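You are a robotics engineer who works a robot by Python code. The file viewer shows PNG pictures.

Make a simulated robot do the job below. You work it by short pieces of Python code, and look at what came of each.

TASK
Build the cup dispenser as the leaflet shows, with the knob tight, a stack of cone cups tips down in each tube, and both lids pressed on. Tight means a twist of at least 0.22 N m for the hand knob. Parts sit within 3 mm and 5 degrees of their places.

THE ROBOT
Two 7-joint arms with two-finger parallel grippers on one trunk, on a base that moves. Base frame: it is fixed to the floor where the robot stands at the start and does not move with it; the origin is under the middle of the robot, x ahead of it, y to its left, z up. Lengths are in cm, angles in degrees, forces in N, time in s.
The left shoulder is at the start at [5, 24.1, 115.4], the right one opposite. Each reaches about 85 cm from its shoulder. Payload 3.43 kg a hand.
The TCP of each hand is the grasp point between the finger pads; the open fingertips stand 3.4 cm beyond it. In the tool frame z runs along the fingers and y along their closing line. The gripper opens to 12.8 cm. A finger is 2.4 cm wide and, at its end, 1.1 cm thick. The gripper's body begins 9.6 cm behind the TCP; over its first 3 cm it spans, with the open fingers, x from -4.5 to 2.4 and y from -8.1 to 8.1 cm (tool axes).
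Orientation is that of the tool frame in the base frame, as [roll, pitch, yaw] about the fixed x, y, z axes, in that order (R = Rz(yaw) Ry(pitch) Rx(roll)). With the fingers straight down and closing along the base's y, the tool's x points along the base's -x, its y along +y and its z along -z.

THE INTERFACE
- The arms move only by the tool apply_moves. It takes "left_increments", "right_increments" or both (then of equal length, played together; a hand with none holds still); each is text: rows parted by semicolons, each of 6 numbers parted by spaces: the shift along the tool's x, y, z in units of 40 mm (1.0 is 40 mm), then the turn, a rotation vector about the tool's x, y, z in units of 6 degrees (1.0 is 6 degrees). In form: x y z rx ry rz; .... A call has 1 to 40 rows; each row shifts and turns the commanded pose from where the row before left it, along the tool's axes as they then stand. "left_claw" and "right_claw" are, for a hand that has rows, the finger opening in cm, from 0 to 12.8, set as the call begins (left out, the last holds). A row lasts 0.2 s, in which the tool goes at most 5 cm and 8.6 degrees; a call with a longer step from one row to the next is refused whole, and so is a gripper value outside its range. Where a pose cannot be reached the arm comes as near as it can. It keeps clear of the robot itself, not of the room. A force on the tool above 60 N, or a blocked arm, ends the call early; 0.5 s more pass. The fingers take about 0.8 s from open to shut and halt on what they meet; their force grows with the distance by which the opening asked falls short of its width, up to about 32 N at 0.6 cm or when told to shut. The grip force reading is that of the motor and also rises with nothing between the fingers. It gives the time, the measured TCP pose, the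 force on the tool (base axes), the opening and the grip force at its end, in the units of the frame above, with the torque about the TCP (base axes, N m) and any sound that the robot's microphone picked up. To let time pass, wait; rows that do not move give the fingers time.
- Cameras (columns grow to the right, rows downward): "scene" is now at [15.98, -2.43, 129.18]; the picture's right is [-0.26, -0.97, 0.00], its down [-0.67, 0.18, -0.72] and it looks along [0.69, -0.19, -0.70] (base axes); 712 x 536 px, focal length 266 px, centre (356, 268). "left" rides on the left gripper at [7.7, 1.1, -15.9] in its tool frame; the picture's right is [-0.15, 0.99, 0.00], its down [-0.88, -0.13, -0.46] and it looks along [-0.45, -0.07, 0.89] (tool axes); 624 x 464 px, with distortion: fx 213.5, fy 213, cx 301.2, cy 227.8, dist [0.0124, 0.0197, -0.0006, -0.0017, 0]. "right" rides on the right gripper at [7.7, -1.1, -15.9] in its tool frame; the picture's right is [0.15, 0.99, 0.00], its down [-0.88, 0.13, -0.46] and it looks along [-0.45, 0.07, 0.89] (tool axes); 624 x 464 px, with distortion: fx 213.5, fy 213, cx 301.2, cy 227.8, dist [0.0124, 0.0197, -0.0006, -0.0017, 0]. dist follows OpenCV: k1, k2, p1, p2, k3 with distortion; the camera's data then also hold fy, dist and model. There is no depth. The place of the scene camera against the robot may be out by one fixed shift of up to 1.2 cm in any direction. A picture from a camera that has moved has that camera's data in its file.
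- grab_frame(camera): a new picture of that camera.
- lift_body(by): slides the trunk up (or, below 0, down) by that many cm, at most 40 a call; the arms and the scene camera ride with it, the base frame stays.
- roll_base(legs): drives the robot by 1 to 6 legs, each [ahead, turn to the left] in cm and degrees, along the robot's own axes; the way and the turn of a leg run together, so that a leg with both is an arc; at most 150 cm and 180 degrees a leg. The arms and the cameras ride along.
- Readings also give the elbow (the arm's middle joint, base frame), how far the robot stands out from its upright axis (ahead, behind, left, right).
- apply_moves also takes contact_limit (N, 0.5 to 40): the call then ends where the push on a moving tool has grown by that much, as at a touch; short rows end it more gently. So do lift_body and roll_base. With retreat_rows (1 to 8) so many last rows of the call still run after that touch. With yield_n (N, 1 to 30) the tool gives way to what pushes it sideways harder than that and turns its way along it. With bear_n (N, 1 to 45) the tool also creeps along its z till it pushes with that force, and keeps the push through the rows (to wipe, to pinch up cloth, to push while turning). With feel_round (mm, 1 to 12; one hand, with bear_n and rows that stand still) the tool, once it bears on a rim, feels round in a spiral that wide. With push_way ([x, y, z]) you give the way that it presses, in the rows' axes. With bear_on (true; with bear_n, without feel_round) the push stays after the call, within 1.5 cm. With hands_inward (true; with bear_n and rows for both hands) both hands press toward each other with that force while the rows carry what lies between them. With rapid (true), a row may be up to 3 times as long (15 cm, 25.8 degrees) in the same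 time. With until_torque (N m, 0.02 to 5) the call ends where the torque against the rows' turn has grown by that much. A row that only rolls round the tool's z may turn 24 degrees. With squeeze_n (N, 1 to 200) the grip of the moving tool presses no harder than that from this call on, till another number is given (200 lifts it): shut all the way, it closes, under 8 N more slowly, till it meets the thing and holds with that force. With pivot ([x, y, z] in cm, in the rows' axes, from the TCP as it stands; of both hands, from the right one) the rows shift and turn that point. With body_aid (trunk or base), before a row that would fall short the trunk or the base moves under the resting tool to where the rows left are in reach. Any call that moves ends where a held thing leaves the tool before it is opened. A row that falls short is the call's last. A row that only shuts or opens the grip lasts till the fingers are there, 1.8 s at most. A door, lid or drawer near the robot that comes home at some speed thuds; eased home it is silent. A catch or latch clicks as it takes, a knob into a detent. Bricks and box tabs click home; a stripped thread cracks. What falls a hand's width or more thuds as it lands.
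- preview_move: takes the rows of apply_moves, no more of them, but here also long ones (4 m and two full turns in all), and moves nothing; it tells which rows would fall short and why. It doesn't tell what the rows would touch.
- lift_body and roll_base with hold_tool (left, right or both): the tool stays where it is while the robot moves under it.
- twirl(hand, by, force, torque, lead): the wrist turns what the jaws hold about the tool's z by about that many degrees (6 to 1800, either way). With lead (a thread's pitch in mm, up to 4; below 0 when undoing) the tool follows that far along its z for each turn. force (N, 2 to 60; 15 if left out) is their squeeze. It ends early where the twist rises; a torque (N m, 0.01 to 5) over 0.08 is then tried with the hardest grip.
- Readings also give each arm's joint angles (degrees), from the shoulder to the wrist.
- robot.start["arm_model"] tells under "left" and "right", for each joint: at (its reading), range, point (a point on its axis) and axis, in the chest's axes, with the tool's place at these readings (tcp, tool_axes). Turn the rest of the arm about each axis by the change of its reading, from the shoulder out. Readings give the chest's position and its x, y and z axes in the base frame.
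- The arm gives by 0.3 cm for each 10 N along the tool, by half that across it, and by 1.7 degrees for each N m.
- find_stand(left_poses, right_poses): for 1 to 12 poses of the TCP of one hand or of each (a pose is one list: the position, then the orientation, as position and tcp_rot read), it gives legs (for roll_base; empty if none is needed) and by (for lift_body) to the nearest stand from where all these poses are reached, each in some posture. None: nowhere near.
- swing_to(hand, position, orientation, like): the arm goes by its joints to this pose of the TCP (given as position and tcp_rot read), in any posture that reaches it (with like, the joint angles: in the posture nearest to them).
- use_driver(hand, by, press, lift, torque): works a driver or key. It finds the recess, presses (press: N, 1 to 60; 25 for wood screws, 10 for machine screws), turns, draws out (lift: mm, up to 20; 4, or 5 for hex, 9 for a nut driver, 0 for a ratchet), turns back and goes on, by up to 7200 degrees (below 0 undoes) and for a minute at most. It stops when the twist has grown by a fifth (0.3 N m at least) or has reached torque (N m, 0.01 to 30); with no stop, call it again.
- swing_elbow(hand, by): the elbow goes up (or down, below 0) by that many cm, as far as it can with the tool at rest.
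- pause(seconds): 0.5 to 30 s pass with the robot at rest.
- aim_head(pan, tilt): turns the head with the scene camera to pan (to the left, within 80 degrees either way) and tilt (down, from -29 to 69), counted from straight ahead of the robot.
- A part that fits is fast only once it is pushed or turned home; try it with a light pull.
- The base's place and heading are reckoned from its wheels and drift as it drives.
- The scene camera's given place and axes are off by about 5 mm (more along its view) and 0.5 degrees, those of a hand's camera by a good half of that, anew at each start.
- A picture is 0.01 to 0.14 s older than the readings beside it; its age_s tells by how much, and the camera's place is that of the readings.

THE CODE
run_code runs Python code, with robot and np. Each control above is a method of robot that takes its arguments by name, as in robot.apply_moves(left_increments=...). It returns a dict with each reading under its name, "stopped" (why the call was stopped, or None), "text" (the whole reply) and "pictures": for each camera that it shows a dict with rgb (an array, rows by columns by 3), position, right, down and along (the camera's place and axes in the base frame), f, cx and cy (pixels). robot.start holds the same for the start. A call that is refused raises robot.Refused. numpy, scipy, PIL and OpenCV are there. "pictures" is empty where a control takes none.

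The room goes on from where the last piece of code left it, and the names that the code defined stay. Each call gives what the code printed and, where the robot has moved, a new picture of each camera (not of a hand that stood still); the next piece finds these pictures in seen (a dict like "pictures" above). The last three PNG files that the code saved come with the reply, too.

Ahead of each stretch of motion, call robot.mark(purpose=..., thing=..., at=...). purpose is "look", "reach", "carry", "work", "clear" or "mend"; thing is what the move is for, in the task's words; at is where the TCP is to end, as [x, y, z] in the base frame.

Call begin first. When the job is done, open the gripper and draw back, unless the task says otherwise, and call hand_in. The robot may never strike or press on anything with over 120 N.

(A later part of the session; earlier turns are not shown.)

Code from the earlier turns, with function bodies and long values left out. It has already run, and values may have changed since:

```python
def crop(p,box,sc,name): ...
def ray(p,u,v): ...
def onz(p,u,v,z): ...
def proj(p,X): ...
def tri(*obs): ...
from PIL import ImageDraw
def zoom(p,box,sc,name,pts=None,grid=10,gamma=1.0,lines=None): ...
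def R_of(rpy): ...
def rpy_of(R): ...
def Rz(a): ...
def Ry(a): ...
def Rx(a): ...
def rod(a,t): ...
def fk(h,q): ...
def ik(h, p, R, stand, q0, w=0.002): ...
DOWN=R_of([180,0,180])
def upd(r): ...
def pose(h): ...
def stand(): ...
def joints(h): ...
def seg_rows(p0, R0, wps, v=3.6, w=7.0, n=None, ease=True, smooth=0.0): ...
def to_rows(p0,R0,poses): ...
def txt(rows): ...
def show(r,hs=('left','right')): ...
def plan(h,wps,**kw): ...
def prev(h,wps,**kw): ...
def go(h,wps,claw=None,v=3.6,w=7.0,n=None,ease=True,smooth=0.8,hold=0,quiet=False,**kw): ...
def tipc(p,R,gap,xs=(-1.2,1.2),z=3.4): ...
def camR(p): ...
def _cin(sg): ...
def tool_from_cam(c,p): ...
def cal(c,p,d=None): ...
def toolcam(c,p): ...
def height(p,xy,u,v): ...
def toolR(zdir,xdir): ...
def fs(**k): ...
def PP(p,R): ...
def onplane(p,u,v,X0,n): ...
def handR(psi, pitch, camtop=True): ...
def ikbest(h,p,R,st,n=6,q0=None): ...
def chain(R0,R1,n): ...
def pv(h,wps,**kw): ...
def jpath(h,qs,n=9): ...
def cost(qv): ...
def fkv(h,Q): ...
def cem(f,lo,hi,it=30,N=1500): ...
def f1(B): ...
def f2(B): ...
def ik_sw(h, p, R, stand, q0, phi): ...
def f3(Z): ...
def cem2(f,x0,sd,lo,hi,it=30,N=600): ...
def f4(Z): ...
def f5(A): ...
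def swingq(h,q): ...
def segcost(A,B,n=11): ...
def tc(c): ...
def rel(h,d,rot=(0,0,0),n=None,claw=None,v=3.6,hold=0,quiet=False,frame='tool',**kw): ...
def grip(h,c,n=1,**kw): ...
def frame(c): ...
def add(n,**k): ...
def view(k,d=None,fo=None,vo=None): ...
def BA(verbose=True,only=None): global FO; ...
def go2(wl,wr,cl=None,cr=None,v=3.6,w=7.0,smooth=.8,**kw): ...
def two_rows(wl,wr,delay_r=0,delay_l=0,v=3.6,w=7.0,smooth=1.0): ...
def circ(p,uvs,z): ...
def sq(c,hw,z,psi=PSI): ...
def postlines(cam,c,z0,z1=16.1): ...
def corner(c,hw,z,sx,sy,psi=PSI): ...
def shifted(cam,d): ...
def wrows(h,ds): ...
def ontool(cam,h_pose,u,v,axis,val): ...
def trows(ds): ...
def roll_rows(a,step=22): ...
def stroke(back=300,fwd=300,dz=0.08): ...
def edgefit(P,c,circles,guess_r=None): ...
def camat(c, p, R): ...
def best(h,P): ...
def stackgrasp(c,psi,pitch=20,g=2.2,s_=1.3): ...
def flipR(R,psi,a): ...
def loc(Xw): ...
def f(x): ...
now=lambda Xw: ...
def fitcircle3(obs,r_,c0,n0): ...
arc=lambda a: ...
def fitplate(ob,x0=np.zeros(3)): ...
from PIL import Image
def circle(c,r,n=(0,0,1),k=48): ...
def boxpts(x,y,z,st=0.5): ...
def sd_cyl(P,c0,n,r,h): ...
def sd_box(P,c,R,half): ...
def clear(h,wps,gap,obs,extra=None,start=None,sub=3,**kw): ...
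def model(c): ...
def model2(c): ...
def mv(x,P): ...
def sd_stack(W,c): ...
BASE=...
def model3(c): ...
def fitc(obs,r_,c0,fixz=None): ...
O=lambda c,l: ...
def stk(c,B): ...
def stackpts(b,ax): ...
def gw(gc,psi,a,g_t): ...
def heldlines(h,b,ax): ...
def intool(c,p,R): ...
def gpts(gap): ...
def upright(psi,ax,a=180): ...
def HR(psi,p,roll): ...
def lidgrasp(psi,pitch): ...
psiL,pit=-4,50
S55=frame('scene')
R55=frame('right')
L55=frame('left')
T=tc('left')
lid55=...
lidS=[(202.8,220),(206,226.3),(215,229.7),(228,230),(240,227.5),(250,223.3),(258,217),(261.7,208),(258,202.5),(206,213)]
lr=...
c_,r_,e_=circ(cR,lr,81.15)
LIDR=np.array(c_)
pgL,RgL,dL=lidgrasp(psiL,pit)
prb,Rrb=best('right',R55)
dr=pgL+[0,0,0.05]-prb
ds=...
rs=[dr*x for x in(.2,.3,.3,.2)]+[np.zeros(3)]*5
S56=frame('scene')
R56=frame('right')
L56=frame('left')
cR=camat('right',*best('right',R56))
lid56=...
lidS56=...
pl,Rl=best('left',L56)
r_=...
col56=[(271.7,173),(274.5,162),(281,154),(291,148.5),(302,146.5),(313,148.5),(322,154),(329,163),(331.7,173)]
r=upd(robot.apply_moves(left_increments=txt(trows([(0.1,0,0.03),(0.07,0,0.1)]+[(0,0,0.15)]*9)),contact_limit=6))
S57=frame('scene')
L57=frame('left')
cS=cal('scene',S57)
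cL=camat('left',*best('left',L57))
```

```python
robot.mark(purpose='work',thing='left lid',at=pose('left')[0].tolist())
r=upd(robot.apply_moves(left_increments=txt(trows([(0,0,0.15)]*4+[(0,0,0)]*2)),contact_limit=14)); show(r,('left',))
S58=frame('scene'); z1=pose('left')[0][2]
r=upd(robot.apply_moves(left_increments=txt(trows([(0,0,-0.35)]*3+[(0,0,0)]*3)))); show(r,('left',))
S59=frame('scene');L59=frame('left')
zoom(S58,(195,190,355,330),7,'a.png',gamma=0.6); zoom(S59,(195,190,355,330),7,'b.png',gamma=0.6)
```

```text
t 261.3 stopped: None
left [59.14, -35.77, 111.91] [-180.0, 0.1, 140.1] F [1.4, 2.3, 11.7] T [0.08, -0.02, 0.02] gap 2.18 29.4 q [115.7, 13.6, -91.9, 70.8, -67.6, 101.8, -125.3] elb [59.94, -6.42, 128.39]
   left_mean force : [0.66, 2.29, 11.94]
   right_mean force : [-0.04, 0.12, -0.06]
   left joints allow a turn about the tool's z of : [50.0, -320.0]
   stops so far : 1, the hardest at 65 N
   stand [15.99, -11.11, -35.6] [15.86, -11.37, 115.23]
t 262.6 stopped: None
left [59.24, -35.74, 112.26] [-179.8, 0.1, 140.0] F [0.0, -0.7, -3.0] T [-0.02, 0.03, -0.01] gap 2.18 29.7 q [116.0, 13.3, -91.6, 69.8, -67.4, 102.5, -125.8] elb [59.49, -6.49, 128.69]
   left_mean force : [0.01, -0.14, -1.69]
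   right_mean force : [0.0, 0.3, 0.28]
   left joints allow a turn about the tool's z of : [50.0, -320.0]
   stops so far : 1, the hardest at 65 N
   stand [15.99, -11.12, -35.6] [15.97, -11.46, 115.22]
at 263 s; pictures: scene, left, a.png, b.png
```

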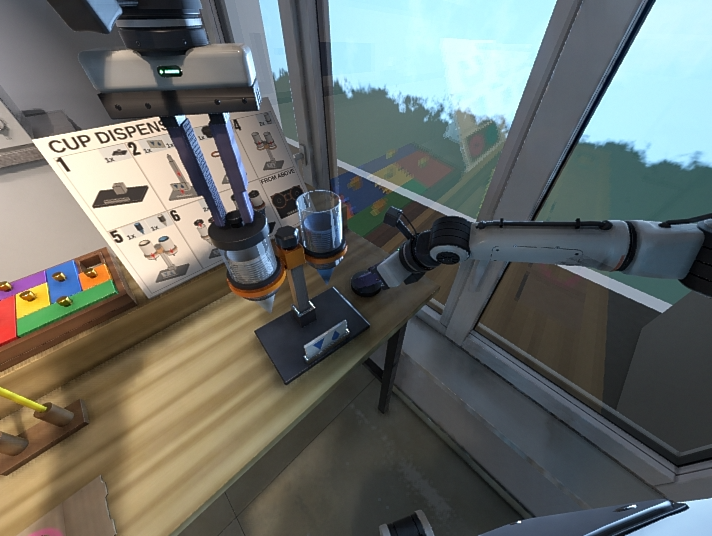

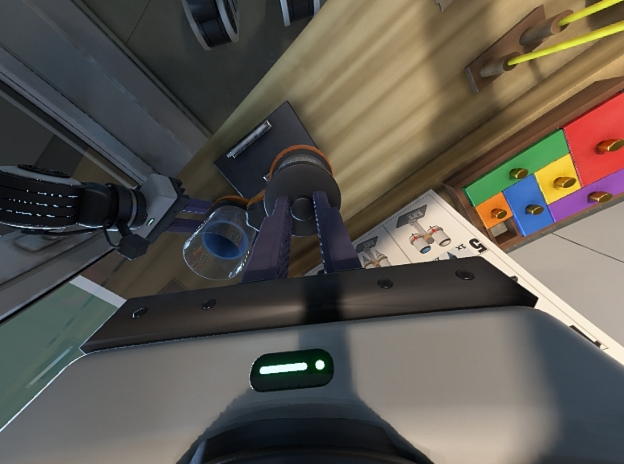

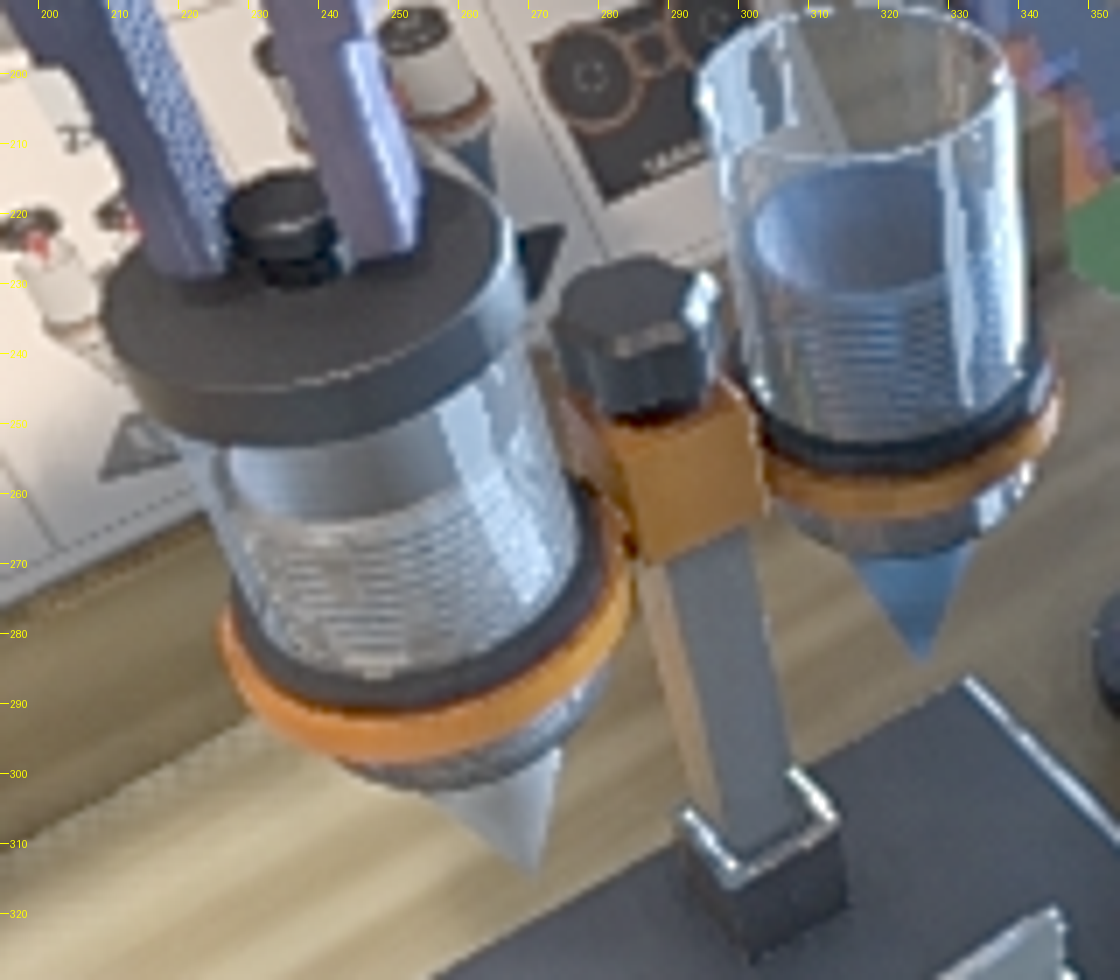

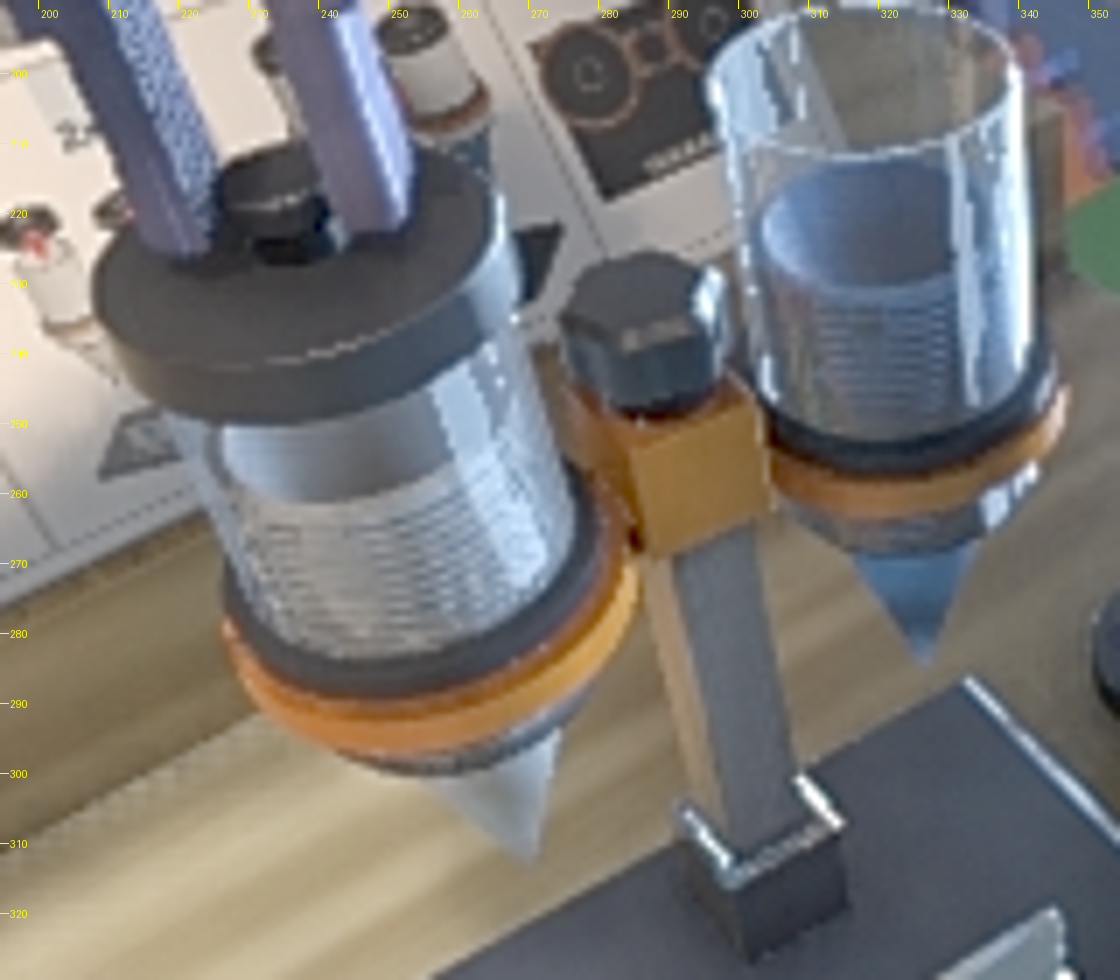

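```python
robot.mark(purpose='work',thing='left lid (right hand grips the right lid)',at=(pose('left')[0]-[0,0,0.4]).tolist())
a=trows([(0,0,0.2),(0,0,0.2),(0,0,0.15)]+[(0,0,0)]*3); b=wrows('right',[(0,-0.05,0.1)])+[np.zeros(6)]*5
r=upd(robot.apply_moves(left_increments=txt(a),right_increments=txt(b),right_claw=0)); show(r)
S60=frame('scene');R60=frame('right');L60=frame('left')
cR=camat('right',*best('right',R60))
zoom(S60,(195,190,400,330),6,'a.png',gamma=0.6)
zoom(R60,(245,165,355,275),10,'b.png',gamma=0.45,grid=5)
prb,Rrb=best('right',R60); print(prb,rpy_of(Rrb))
```

```text
t 263.9 stopped: None
left [59.07, -35.7, 111.87] [-179.9, 0.2, 140.0] F [0.3, 0.4, 1.7] T [-0.03, -0.03, 0.0] gap 2.18 30.0 q [115.6, 13.6, -91.7, 70.7, -67.7, 101.9, -125.3] elb [59.76, -6.65, 128.82]
right [52.24, -58.46, 84.92] [-179.9, -40.3, -3.9] F [-0.2, 0.7, 0.5] T [0.03, -0.01, -0.02] gap 2.21 31.4 q [75.2, 52.2, -93.5, 103.8, 56.4, -41.3, -147.1] elb [8.47, -64.39, 110.1]
   left_mean force : [0.25, 0.05, 1.4]
   right_mean force : [-0.01, -0.11, 0.23]
   left joints allow a turn about the tool's z of : [50.0, -320.0]
   right joints allow a turn about the tool's z of : [360.0, -70.0]
   stops so far : 1, the hardest at 65 N
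   stand [15.99, -11.12, -35.6] [15.96, -11.45, 115.22]
[ 52.29 -58.51  84.98] [-179.92  -40.28   -3.87]
at 264 s; pictures: scene, right, left, a.png, b.png
```

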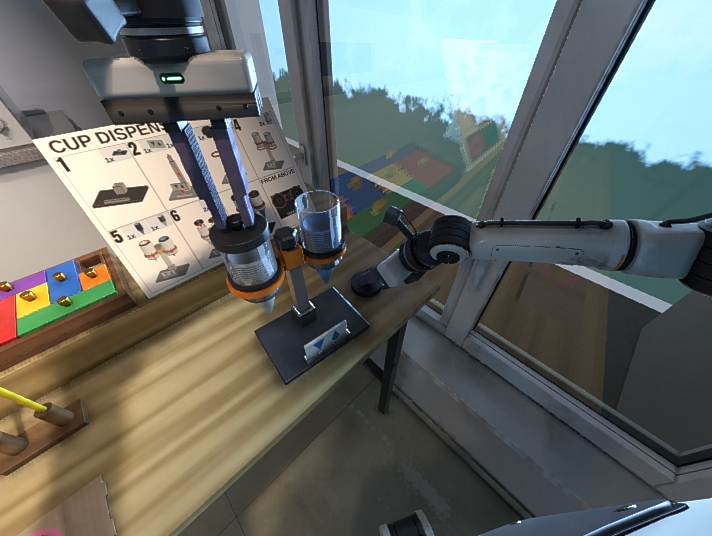

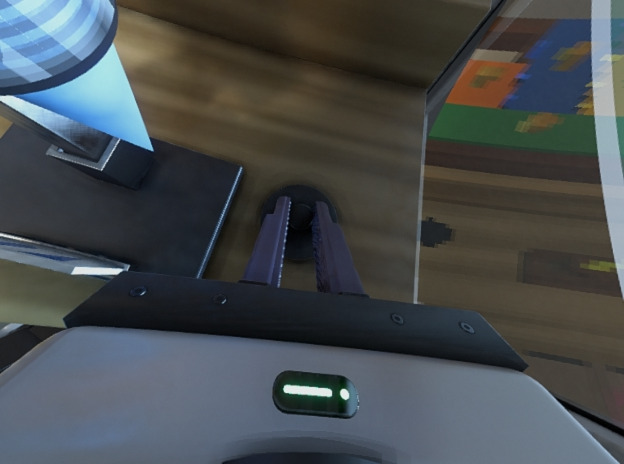

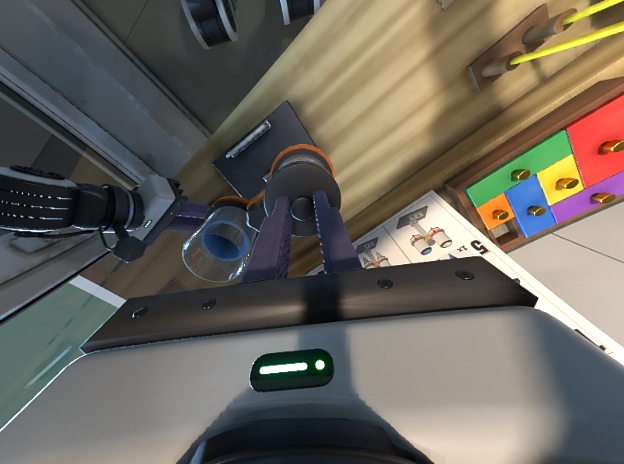

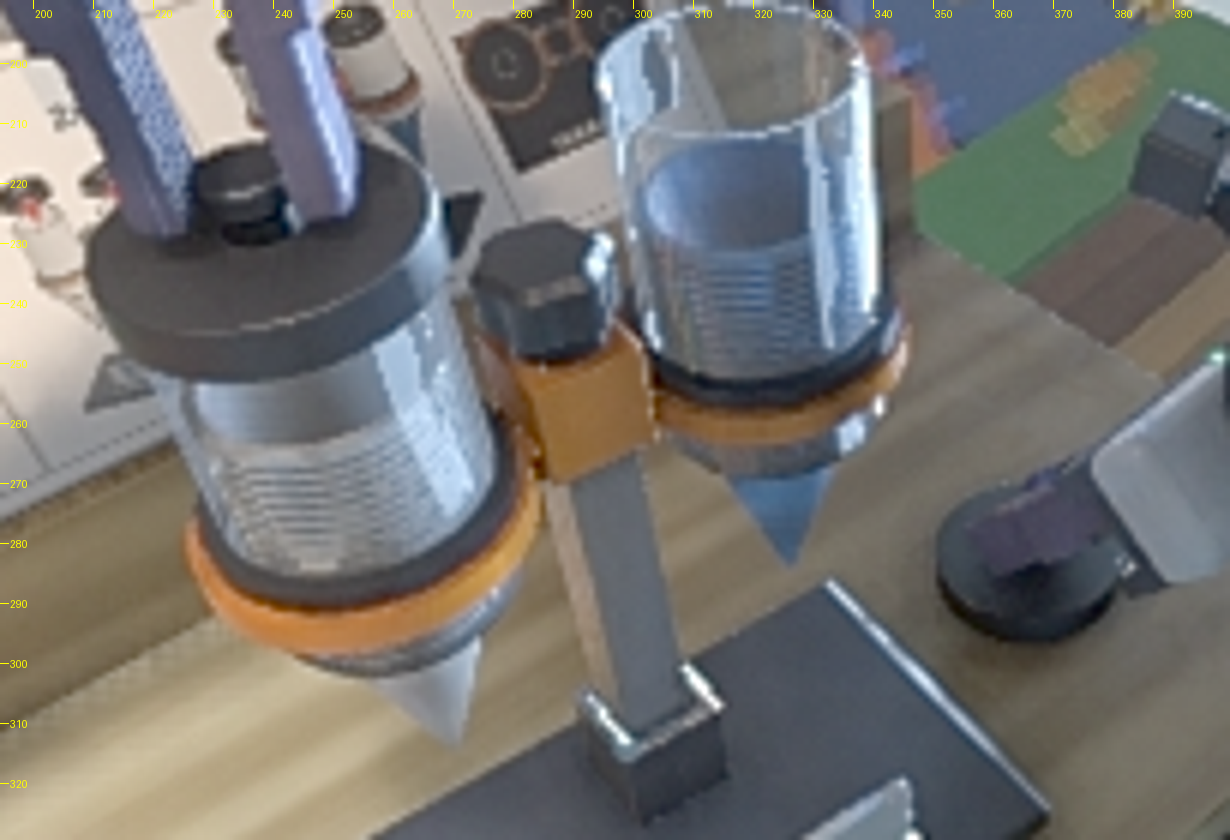

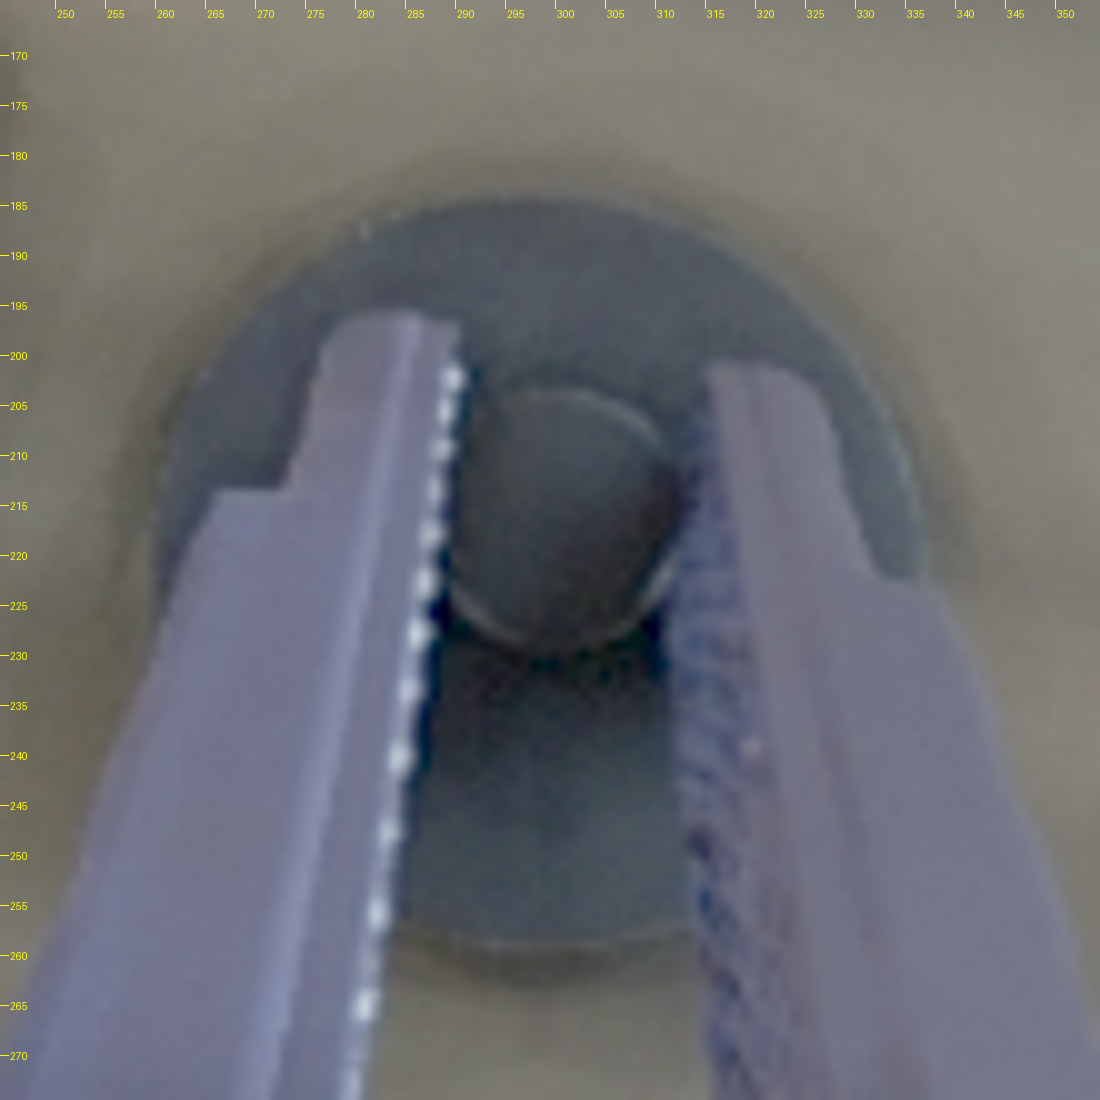

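```python
lr=[(259.7,218),(264,202.5),(272,193),(285,185.5),(299,184),(312,186.5),(324,194),(333,206),(336.7,219),(290,258.2),(300,259.3),(312,257.5)]
c_,r_,e_=circ(cR,lr,81.3); print(c_,r_,e_)
lid_t=Rrb.T@(np.r_[c_,80.06]-prb); lid_ax=Rrb.T@[0,0,1.]; print(lid_t,lid_ax)
HL=np.vstack([circle(lid_t+lid_ax*z,3.85,lid_ax,32) for z in(0,0.6,1.25)])
p0,R0=pose('right'); Rtop=Rz(-11)@Rrb
TRt=np.array([56.15,-47.95,107.45])
BASE.pop('lidR',None); BASE['lidLon']=lambda W:np.minimum(sd_cyl(W,[59.25,-35.8,106.4],(0,0,1),3.85,1.4),sd_cyl(W,[59.25,-35.8,106.4],(0,0,1),1.25,3.1))
wr=[(p0+[-0.6,-0.6,8],R0),(np.array([51.0,-59.3,106]),R0),(np.array([51.6,-57.5,115]),Rz(-3)@R0),(np.array([53.6,-51.5,115.3]),Rz(-9)@R0),(np.r_[TRt[:2],109.0]-Rtop@lid_t,Rtop)]
print(clear('right',wr,2.3,BASE,extra=HL,smooth=0.8,v=3.2))
t=pv('right',wr+[(wr[-1][0]-[0,0,3],Rtop)],smooth=0.8,v=3.2); print(t)
pl0,Rl0=pose('left'); RLp=Rz(172-180)@DOWN
wl=[(pl0+[0,0,4.5],Rl0),(np.array([63.5,-23,117.5]),RLp)]
print(clear('left',wl,4.5,{k:BASE[k] for k in('lidLon','tubeR','knob')},smooth=0.8)); tl=pv('left',wl,smooth=0.8); print(tl)
assert 'every row' in t[1] and 'every row' in tl[1]
a=[np.zeros(6)]*4+plan('left',wl,smooth=0.8); b=[np.zeros(6)]*1+plan('right',wr,smooth=0.8,v=3.2); print(len(a),len(b))
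n=max(len(a),len(b)); a+=[np.zeros(6)]*(n-len(a)); b+=[np.zeros(6)]*(n-len(b))
robot.mark(purpose='carry',thing='right lid (left hand lets go of the left lid)',at=wr[-1][0].tolist())
r=upd(robot.apply_moves(left_increments=txt(a),right_increments=txt(b),left_claw=4.6)); show(r)
S61=frame('scene');R61=frame('right');L61=frame('left')
cS=cal('scene',S61); cR=camat('right',*best('right',R61)); cL=camat('left',*best('left',L61))
zoom(S61,(260,140,380,300),7,'a.png',gamma=0.6)
zoom(R61,(240,165,360,300),8,'b.png',gamma=0.55,grid=5)
zoom(L61,(20,90,220,230),6,'c.png',gamma=0.55)
```

```text
[ 53.8  -58.59] 3.88 0.04
[-2.03 -0.01  4.73] [ 0.65 -0.   -0.76]
(15, [((-0.07, 1), ('held', 'table')), ((1.49, 1), ('f+', 'table')), ((1.49, 1), ('f-', 'table')), ((1.64, 15), ('held', 'tubeR'))])
(16, 'every row is in reach')
(8, [((0.66, 1), ('f+', 'lidLon')), ((0.67, 1), ('f-', 'lidLon'))])
(8, 'every row is in reach')
12 16
t 268.0 stopped: None
left [63.44, -23.15, 117.47] [179.7, -0.3, 172.1] F [-0.5, 0.5, -0.3] T [-0.02, -0.01, -0.01] gap 4.62 0.0 q [127.0, 33.3, -97.2, 83.0, -60.2, 107.1, -100.2] elb [60.56, 5.19, 131.46]
right [54.81, -47.73, 113.89] [-179.7, -40.3, -15.0] F [1.2, 0.5, 0.6] T [0.02, 0.04, 0.02] gap 2.21 32.4 q [110.0, 35.0, -82.5, 108.2, 78.9, -78.9, -124.3] elb [16.71, -61.72, 124.81]
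   left joints allow a turn about the tool's z of : [70.0, -290.0]
   right joints allow a turn about the tool's z of : [310.0, -50.0]
   stops so far : 1, the hardest at 65 N
   stand [15.99, -11.12, -35.6] [15.98, -11.37, 115.46]
at 268 s; pictures: scene, right, left, a.png, b.png, c.png
```

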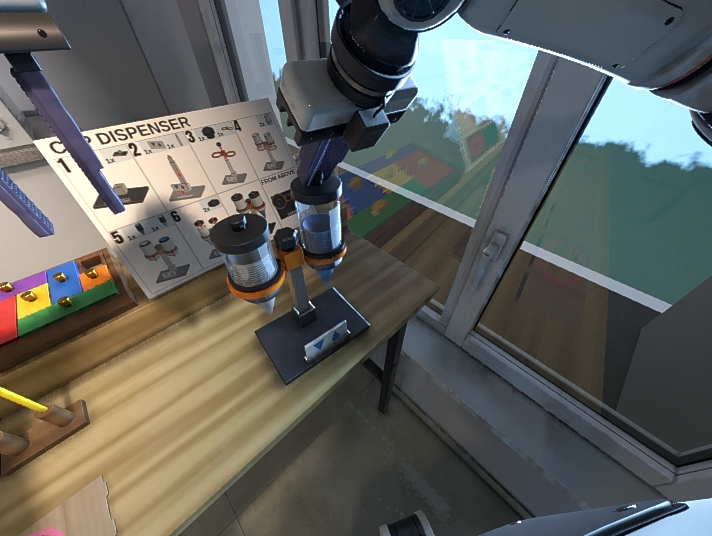

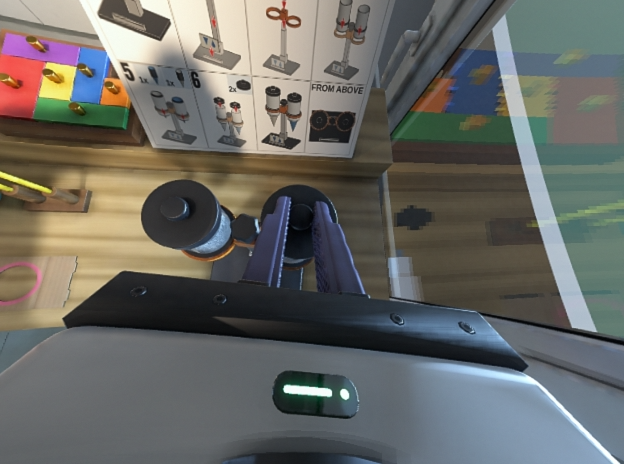

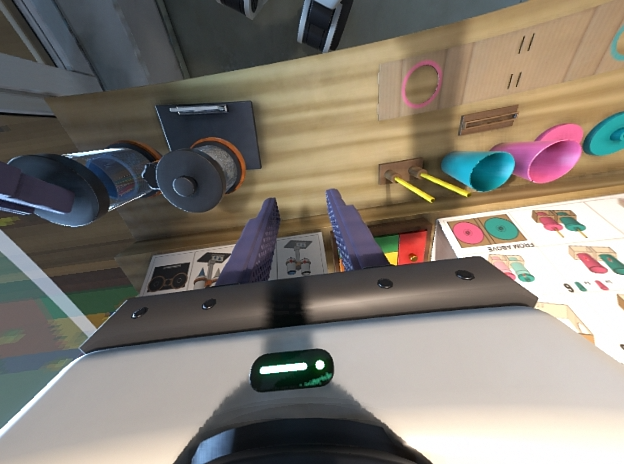

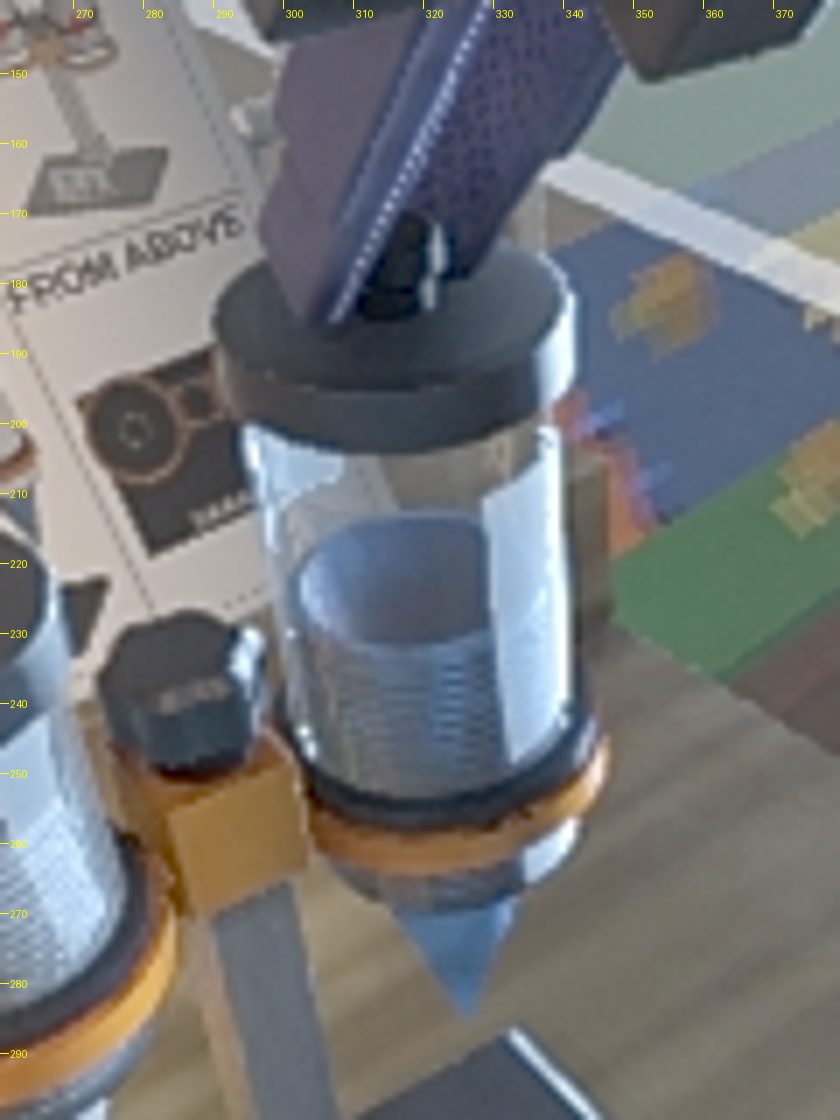

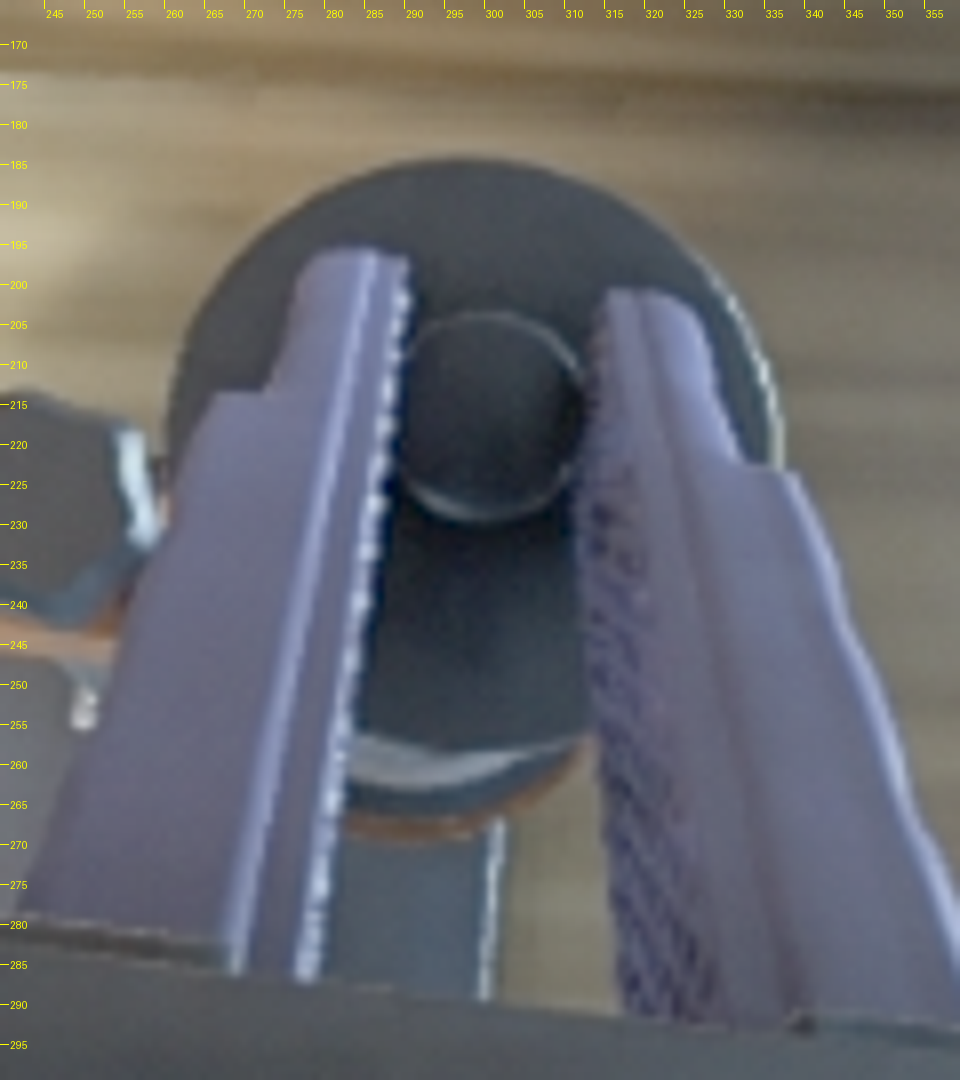

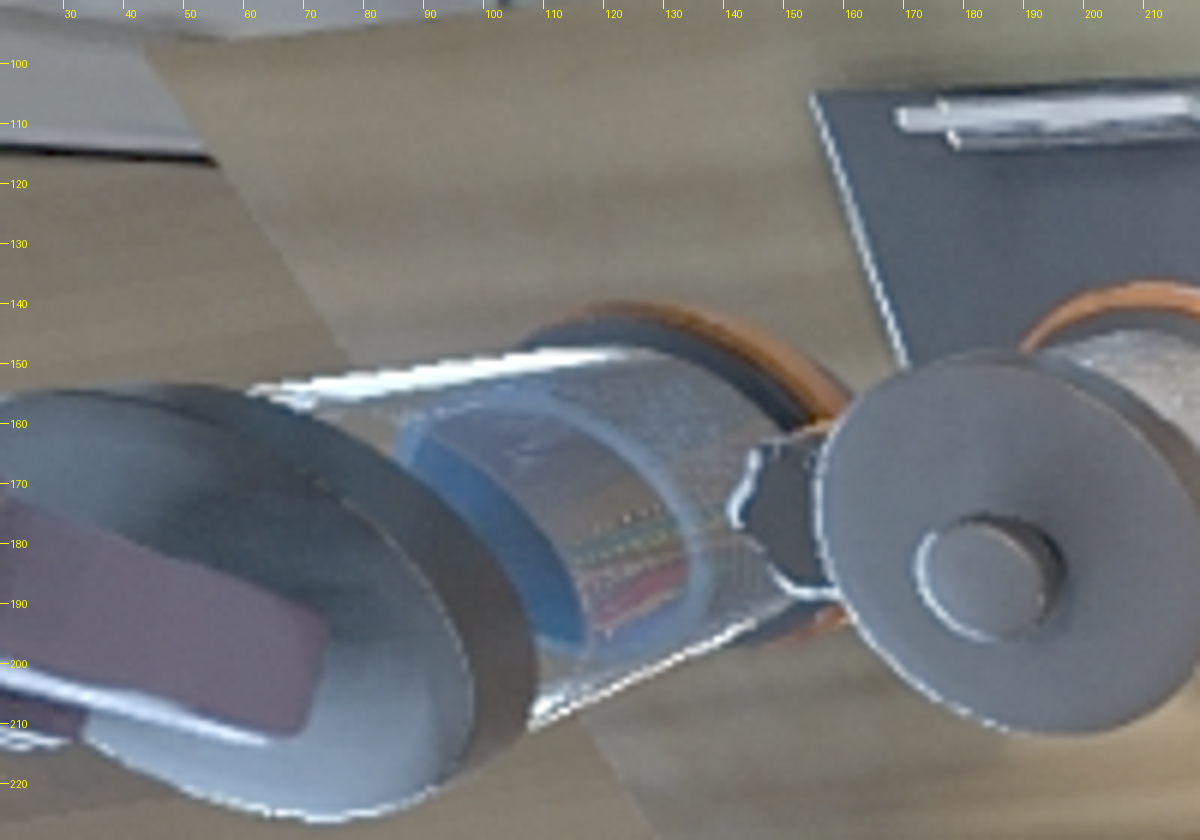

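```python
def azstrip(c,cen,z0,z1,name,half=5.2,sc=110,gamma=0.6):
    # resample the picture on the upright plane through cen that faces the camera
    import cv2
    o=np.array(c['position']); d=np.r_[cen[:2]-o[:2],0]; d/=np.linalg.norm(d); rt=np.array([d[1],-d[0],0])
    s=np.arange(-half,half,1/sc); z=np.arange(z1,z0,-1/sc); S_,Z_=np.meshgrid(s,z)
    X=np.r_[cen[:2],0]+S_.ravel()[:,None]*rt+Z_.ravel()[:,None]*np.array([0,0,1.]); uv=proj(c,X).astype(np.float32)
    im=cv2.remap(np.asarray(c['rgb']).astype(np.uint8),uv[:,0].reshape(S_.shape),uv[:,1].reshape(S_.shape),cv2.INTER_CUBIC)
    im=Image.fromarray((255*(im/255.)**gamma).astype(np.uint8)); dr=ImageDraw.Draw(im)
    for t in np.arange(-5,5.01,0.25):
        x=(t+half)*sc; dr.line([(x,0),(x,14 if abs(t-round(t))<.01 else 6)],fill=(255,255,0))
        if abs(t-round(t))<.01: dr.text((x+2,14),'%d'%t,fill=(255,255,0))
    for t in(-3.85,-3.5,3.5,3.85):
        x=(t+half)*sc
        for y in range(0,im.height,24): dr.line([(x,y),(x,y+5)],fill=(0,255,0) if abs(t)<3.6 else (255,0,0))
    for zz in range(int(z0)+1,int(z1)+1): dr.text((4,(z1-zz)*sc-5),str(zz),fill=(255,255,0))
    im.save(name); return rt
cS['rgb']=S61['rgb']; cL['rgb']=L61['rgb']
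print(azstrip(cS,TRt,103,112,'a.png'),azstrip(cL,TRt,103,112,'b.png'))
prb,Rrb=best('right',R61); print(prb+Rrb@lid_t,Rrb@lid_ax)
```

```text
[-0.66 -0.75  0.  ] [-1.    0.01  0.  ]
[ 56.26 -48.   109.05] [-0. -0.  1.]
at 268 s; pictures: a.png, b.png
```

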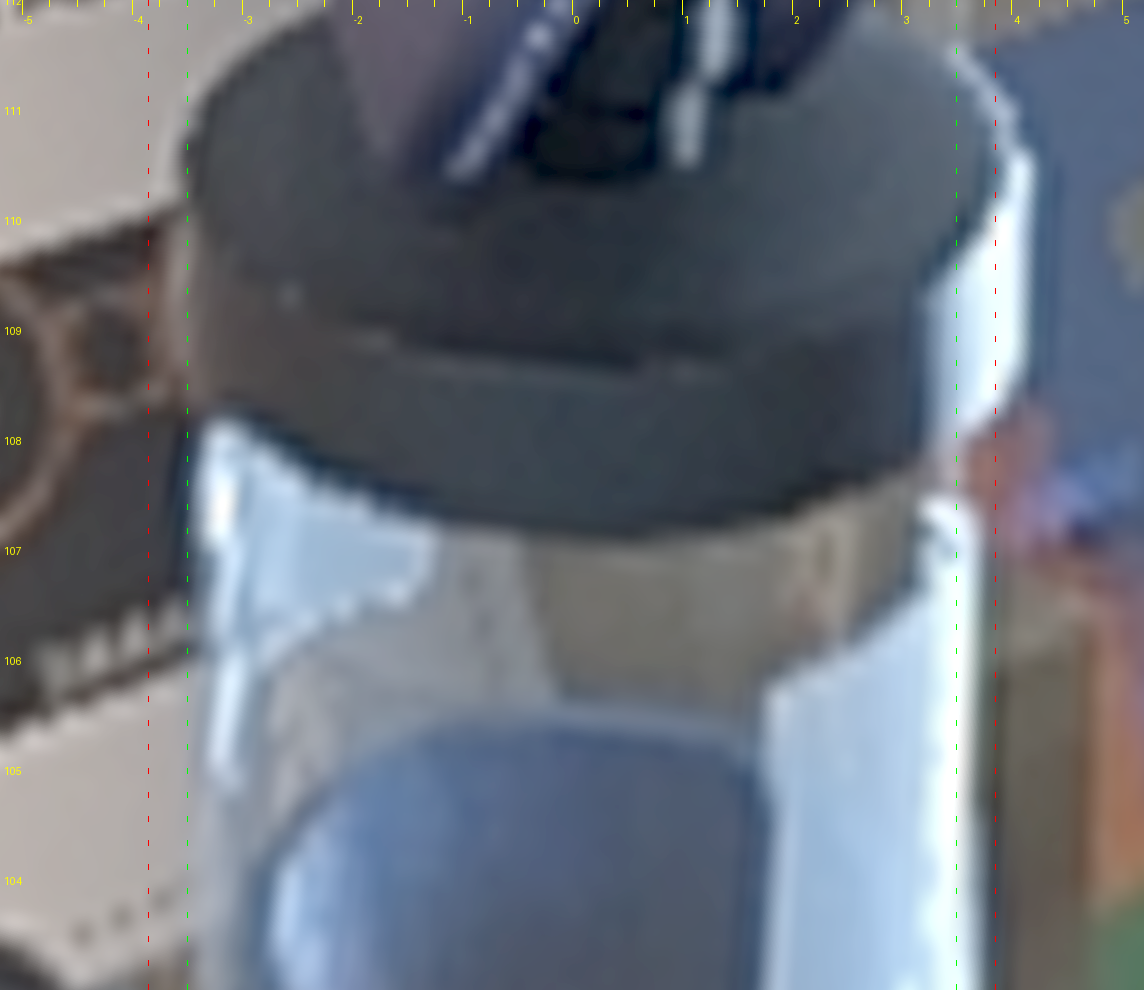

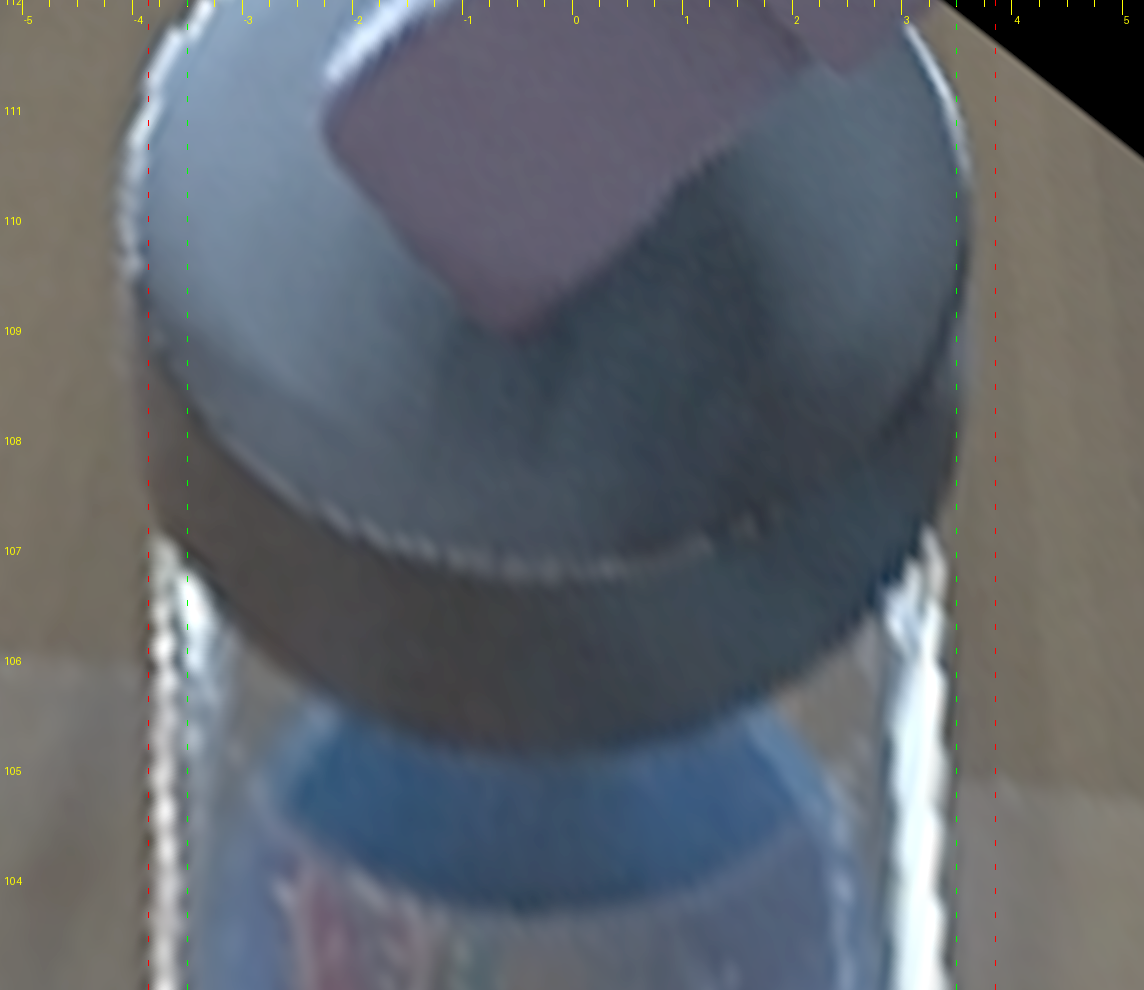

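```python
robot.mark(purpose='work',thing='right lid',at=(pose('right')[0]+[0,0.15,-2.4]).tolist())
ds=[(0,0.08,-0.3),(0,0.07,-0.45),(0,0,-0.4),(0,0,-0.25)]+[(0,0,-0.17)]*10
r=upd(robot.apply_moves(right_increments=txt(wrows('right',ds)),contact_limit=6)); show(r,('right',))
S62=frame('scene');R62=frame('right');L62=frame('left')
cS=cal('scene',S62); cR=camat('right',*best('right',R62)); cL=camat('left',*best('left',L62)); cS['rgb']=S62['rgb']; cL['rgb']=L62['rgb']
azstrip(cS,TRt,102,111,'a.png',sc=80); azstrip(cL,TRt,102,111,'b.png',sc=80)
zoom(R62,(240,165,360,300),7,'c.png',gamma=0.55,grid=5)
```

```text
t 271.7 stopped: stopped in row 14 (right hand): the force on the tool changed by as much as was asked; the commanded pose now lies on the row's line, as far along as the tool got
right [54.73, -47.62, 111.1] [-179.6, -40.3, -14.9] F [-0.8, 0.2, 0.2] T [0.0, -0.07, -0.02] gap 2.21 31.7 q [107.2, 35.8, -83.9, 110.9, 75.5, -77.2, -122.2] elb [16.53, -62.01, 123.84]
   right joints allow a turn about the tool's z of : [310.0, -50.0]
   heard : snap
   stops so far : 1, the hardest at 65 N
   stopped in row 14 (right hand) : the force on the tool changed by as much as was asked; the commanded pose now lies on the row's line, as far along as the tool got
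   stand [15.99, -11.11, -35.6] [15.99, -11.36, 115.45]
at 272 s; pictures: scene, right, a.png, b.png, c.png
```

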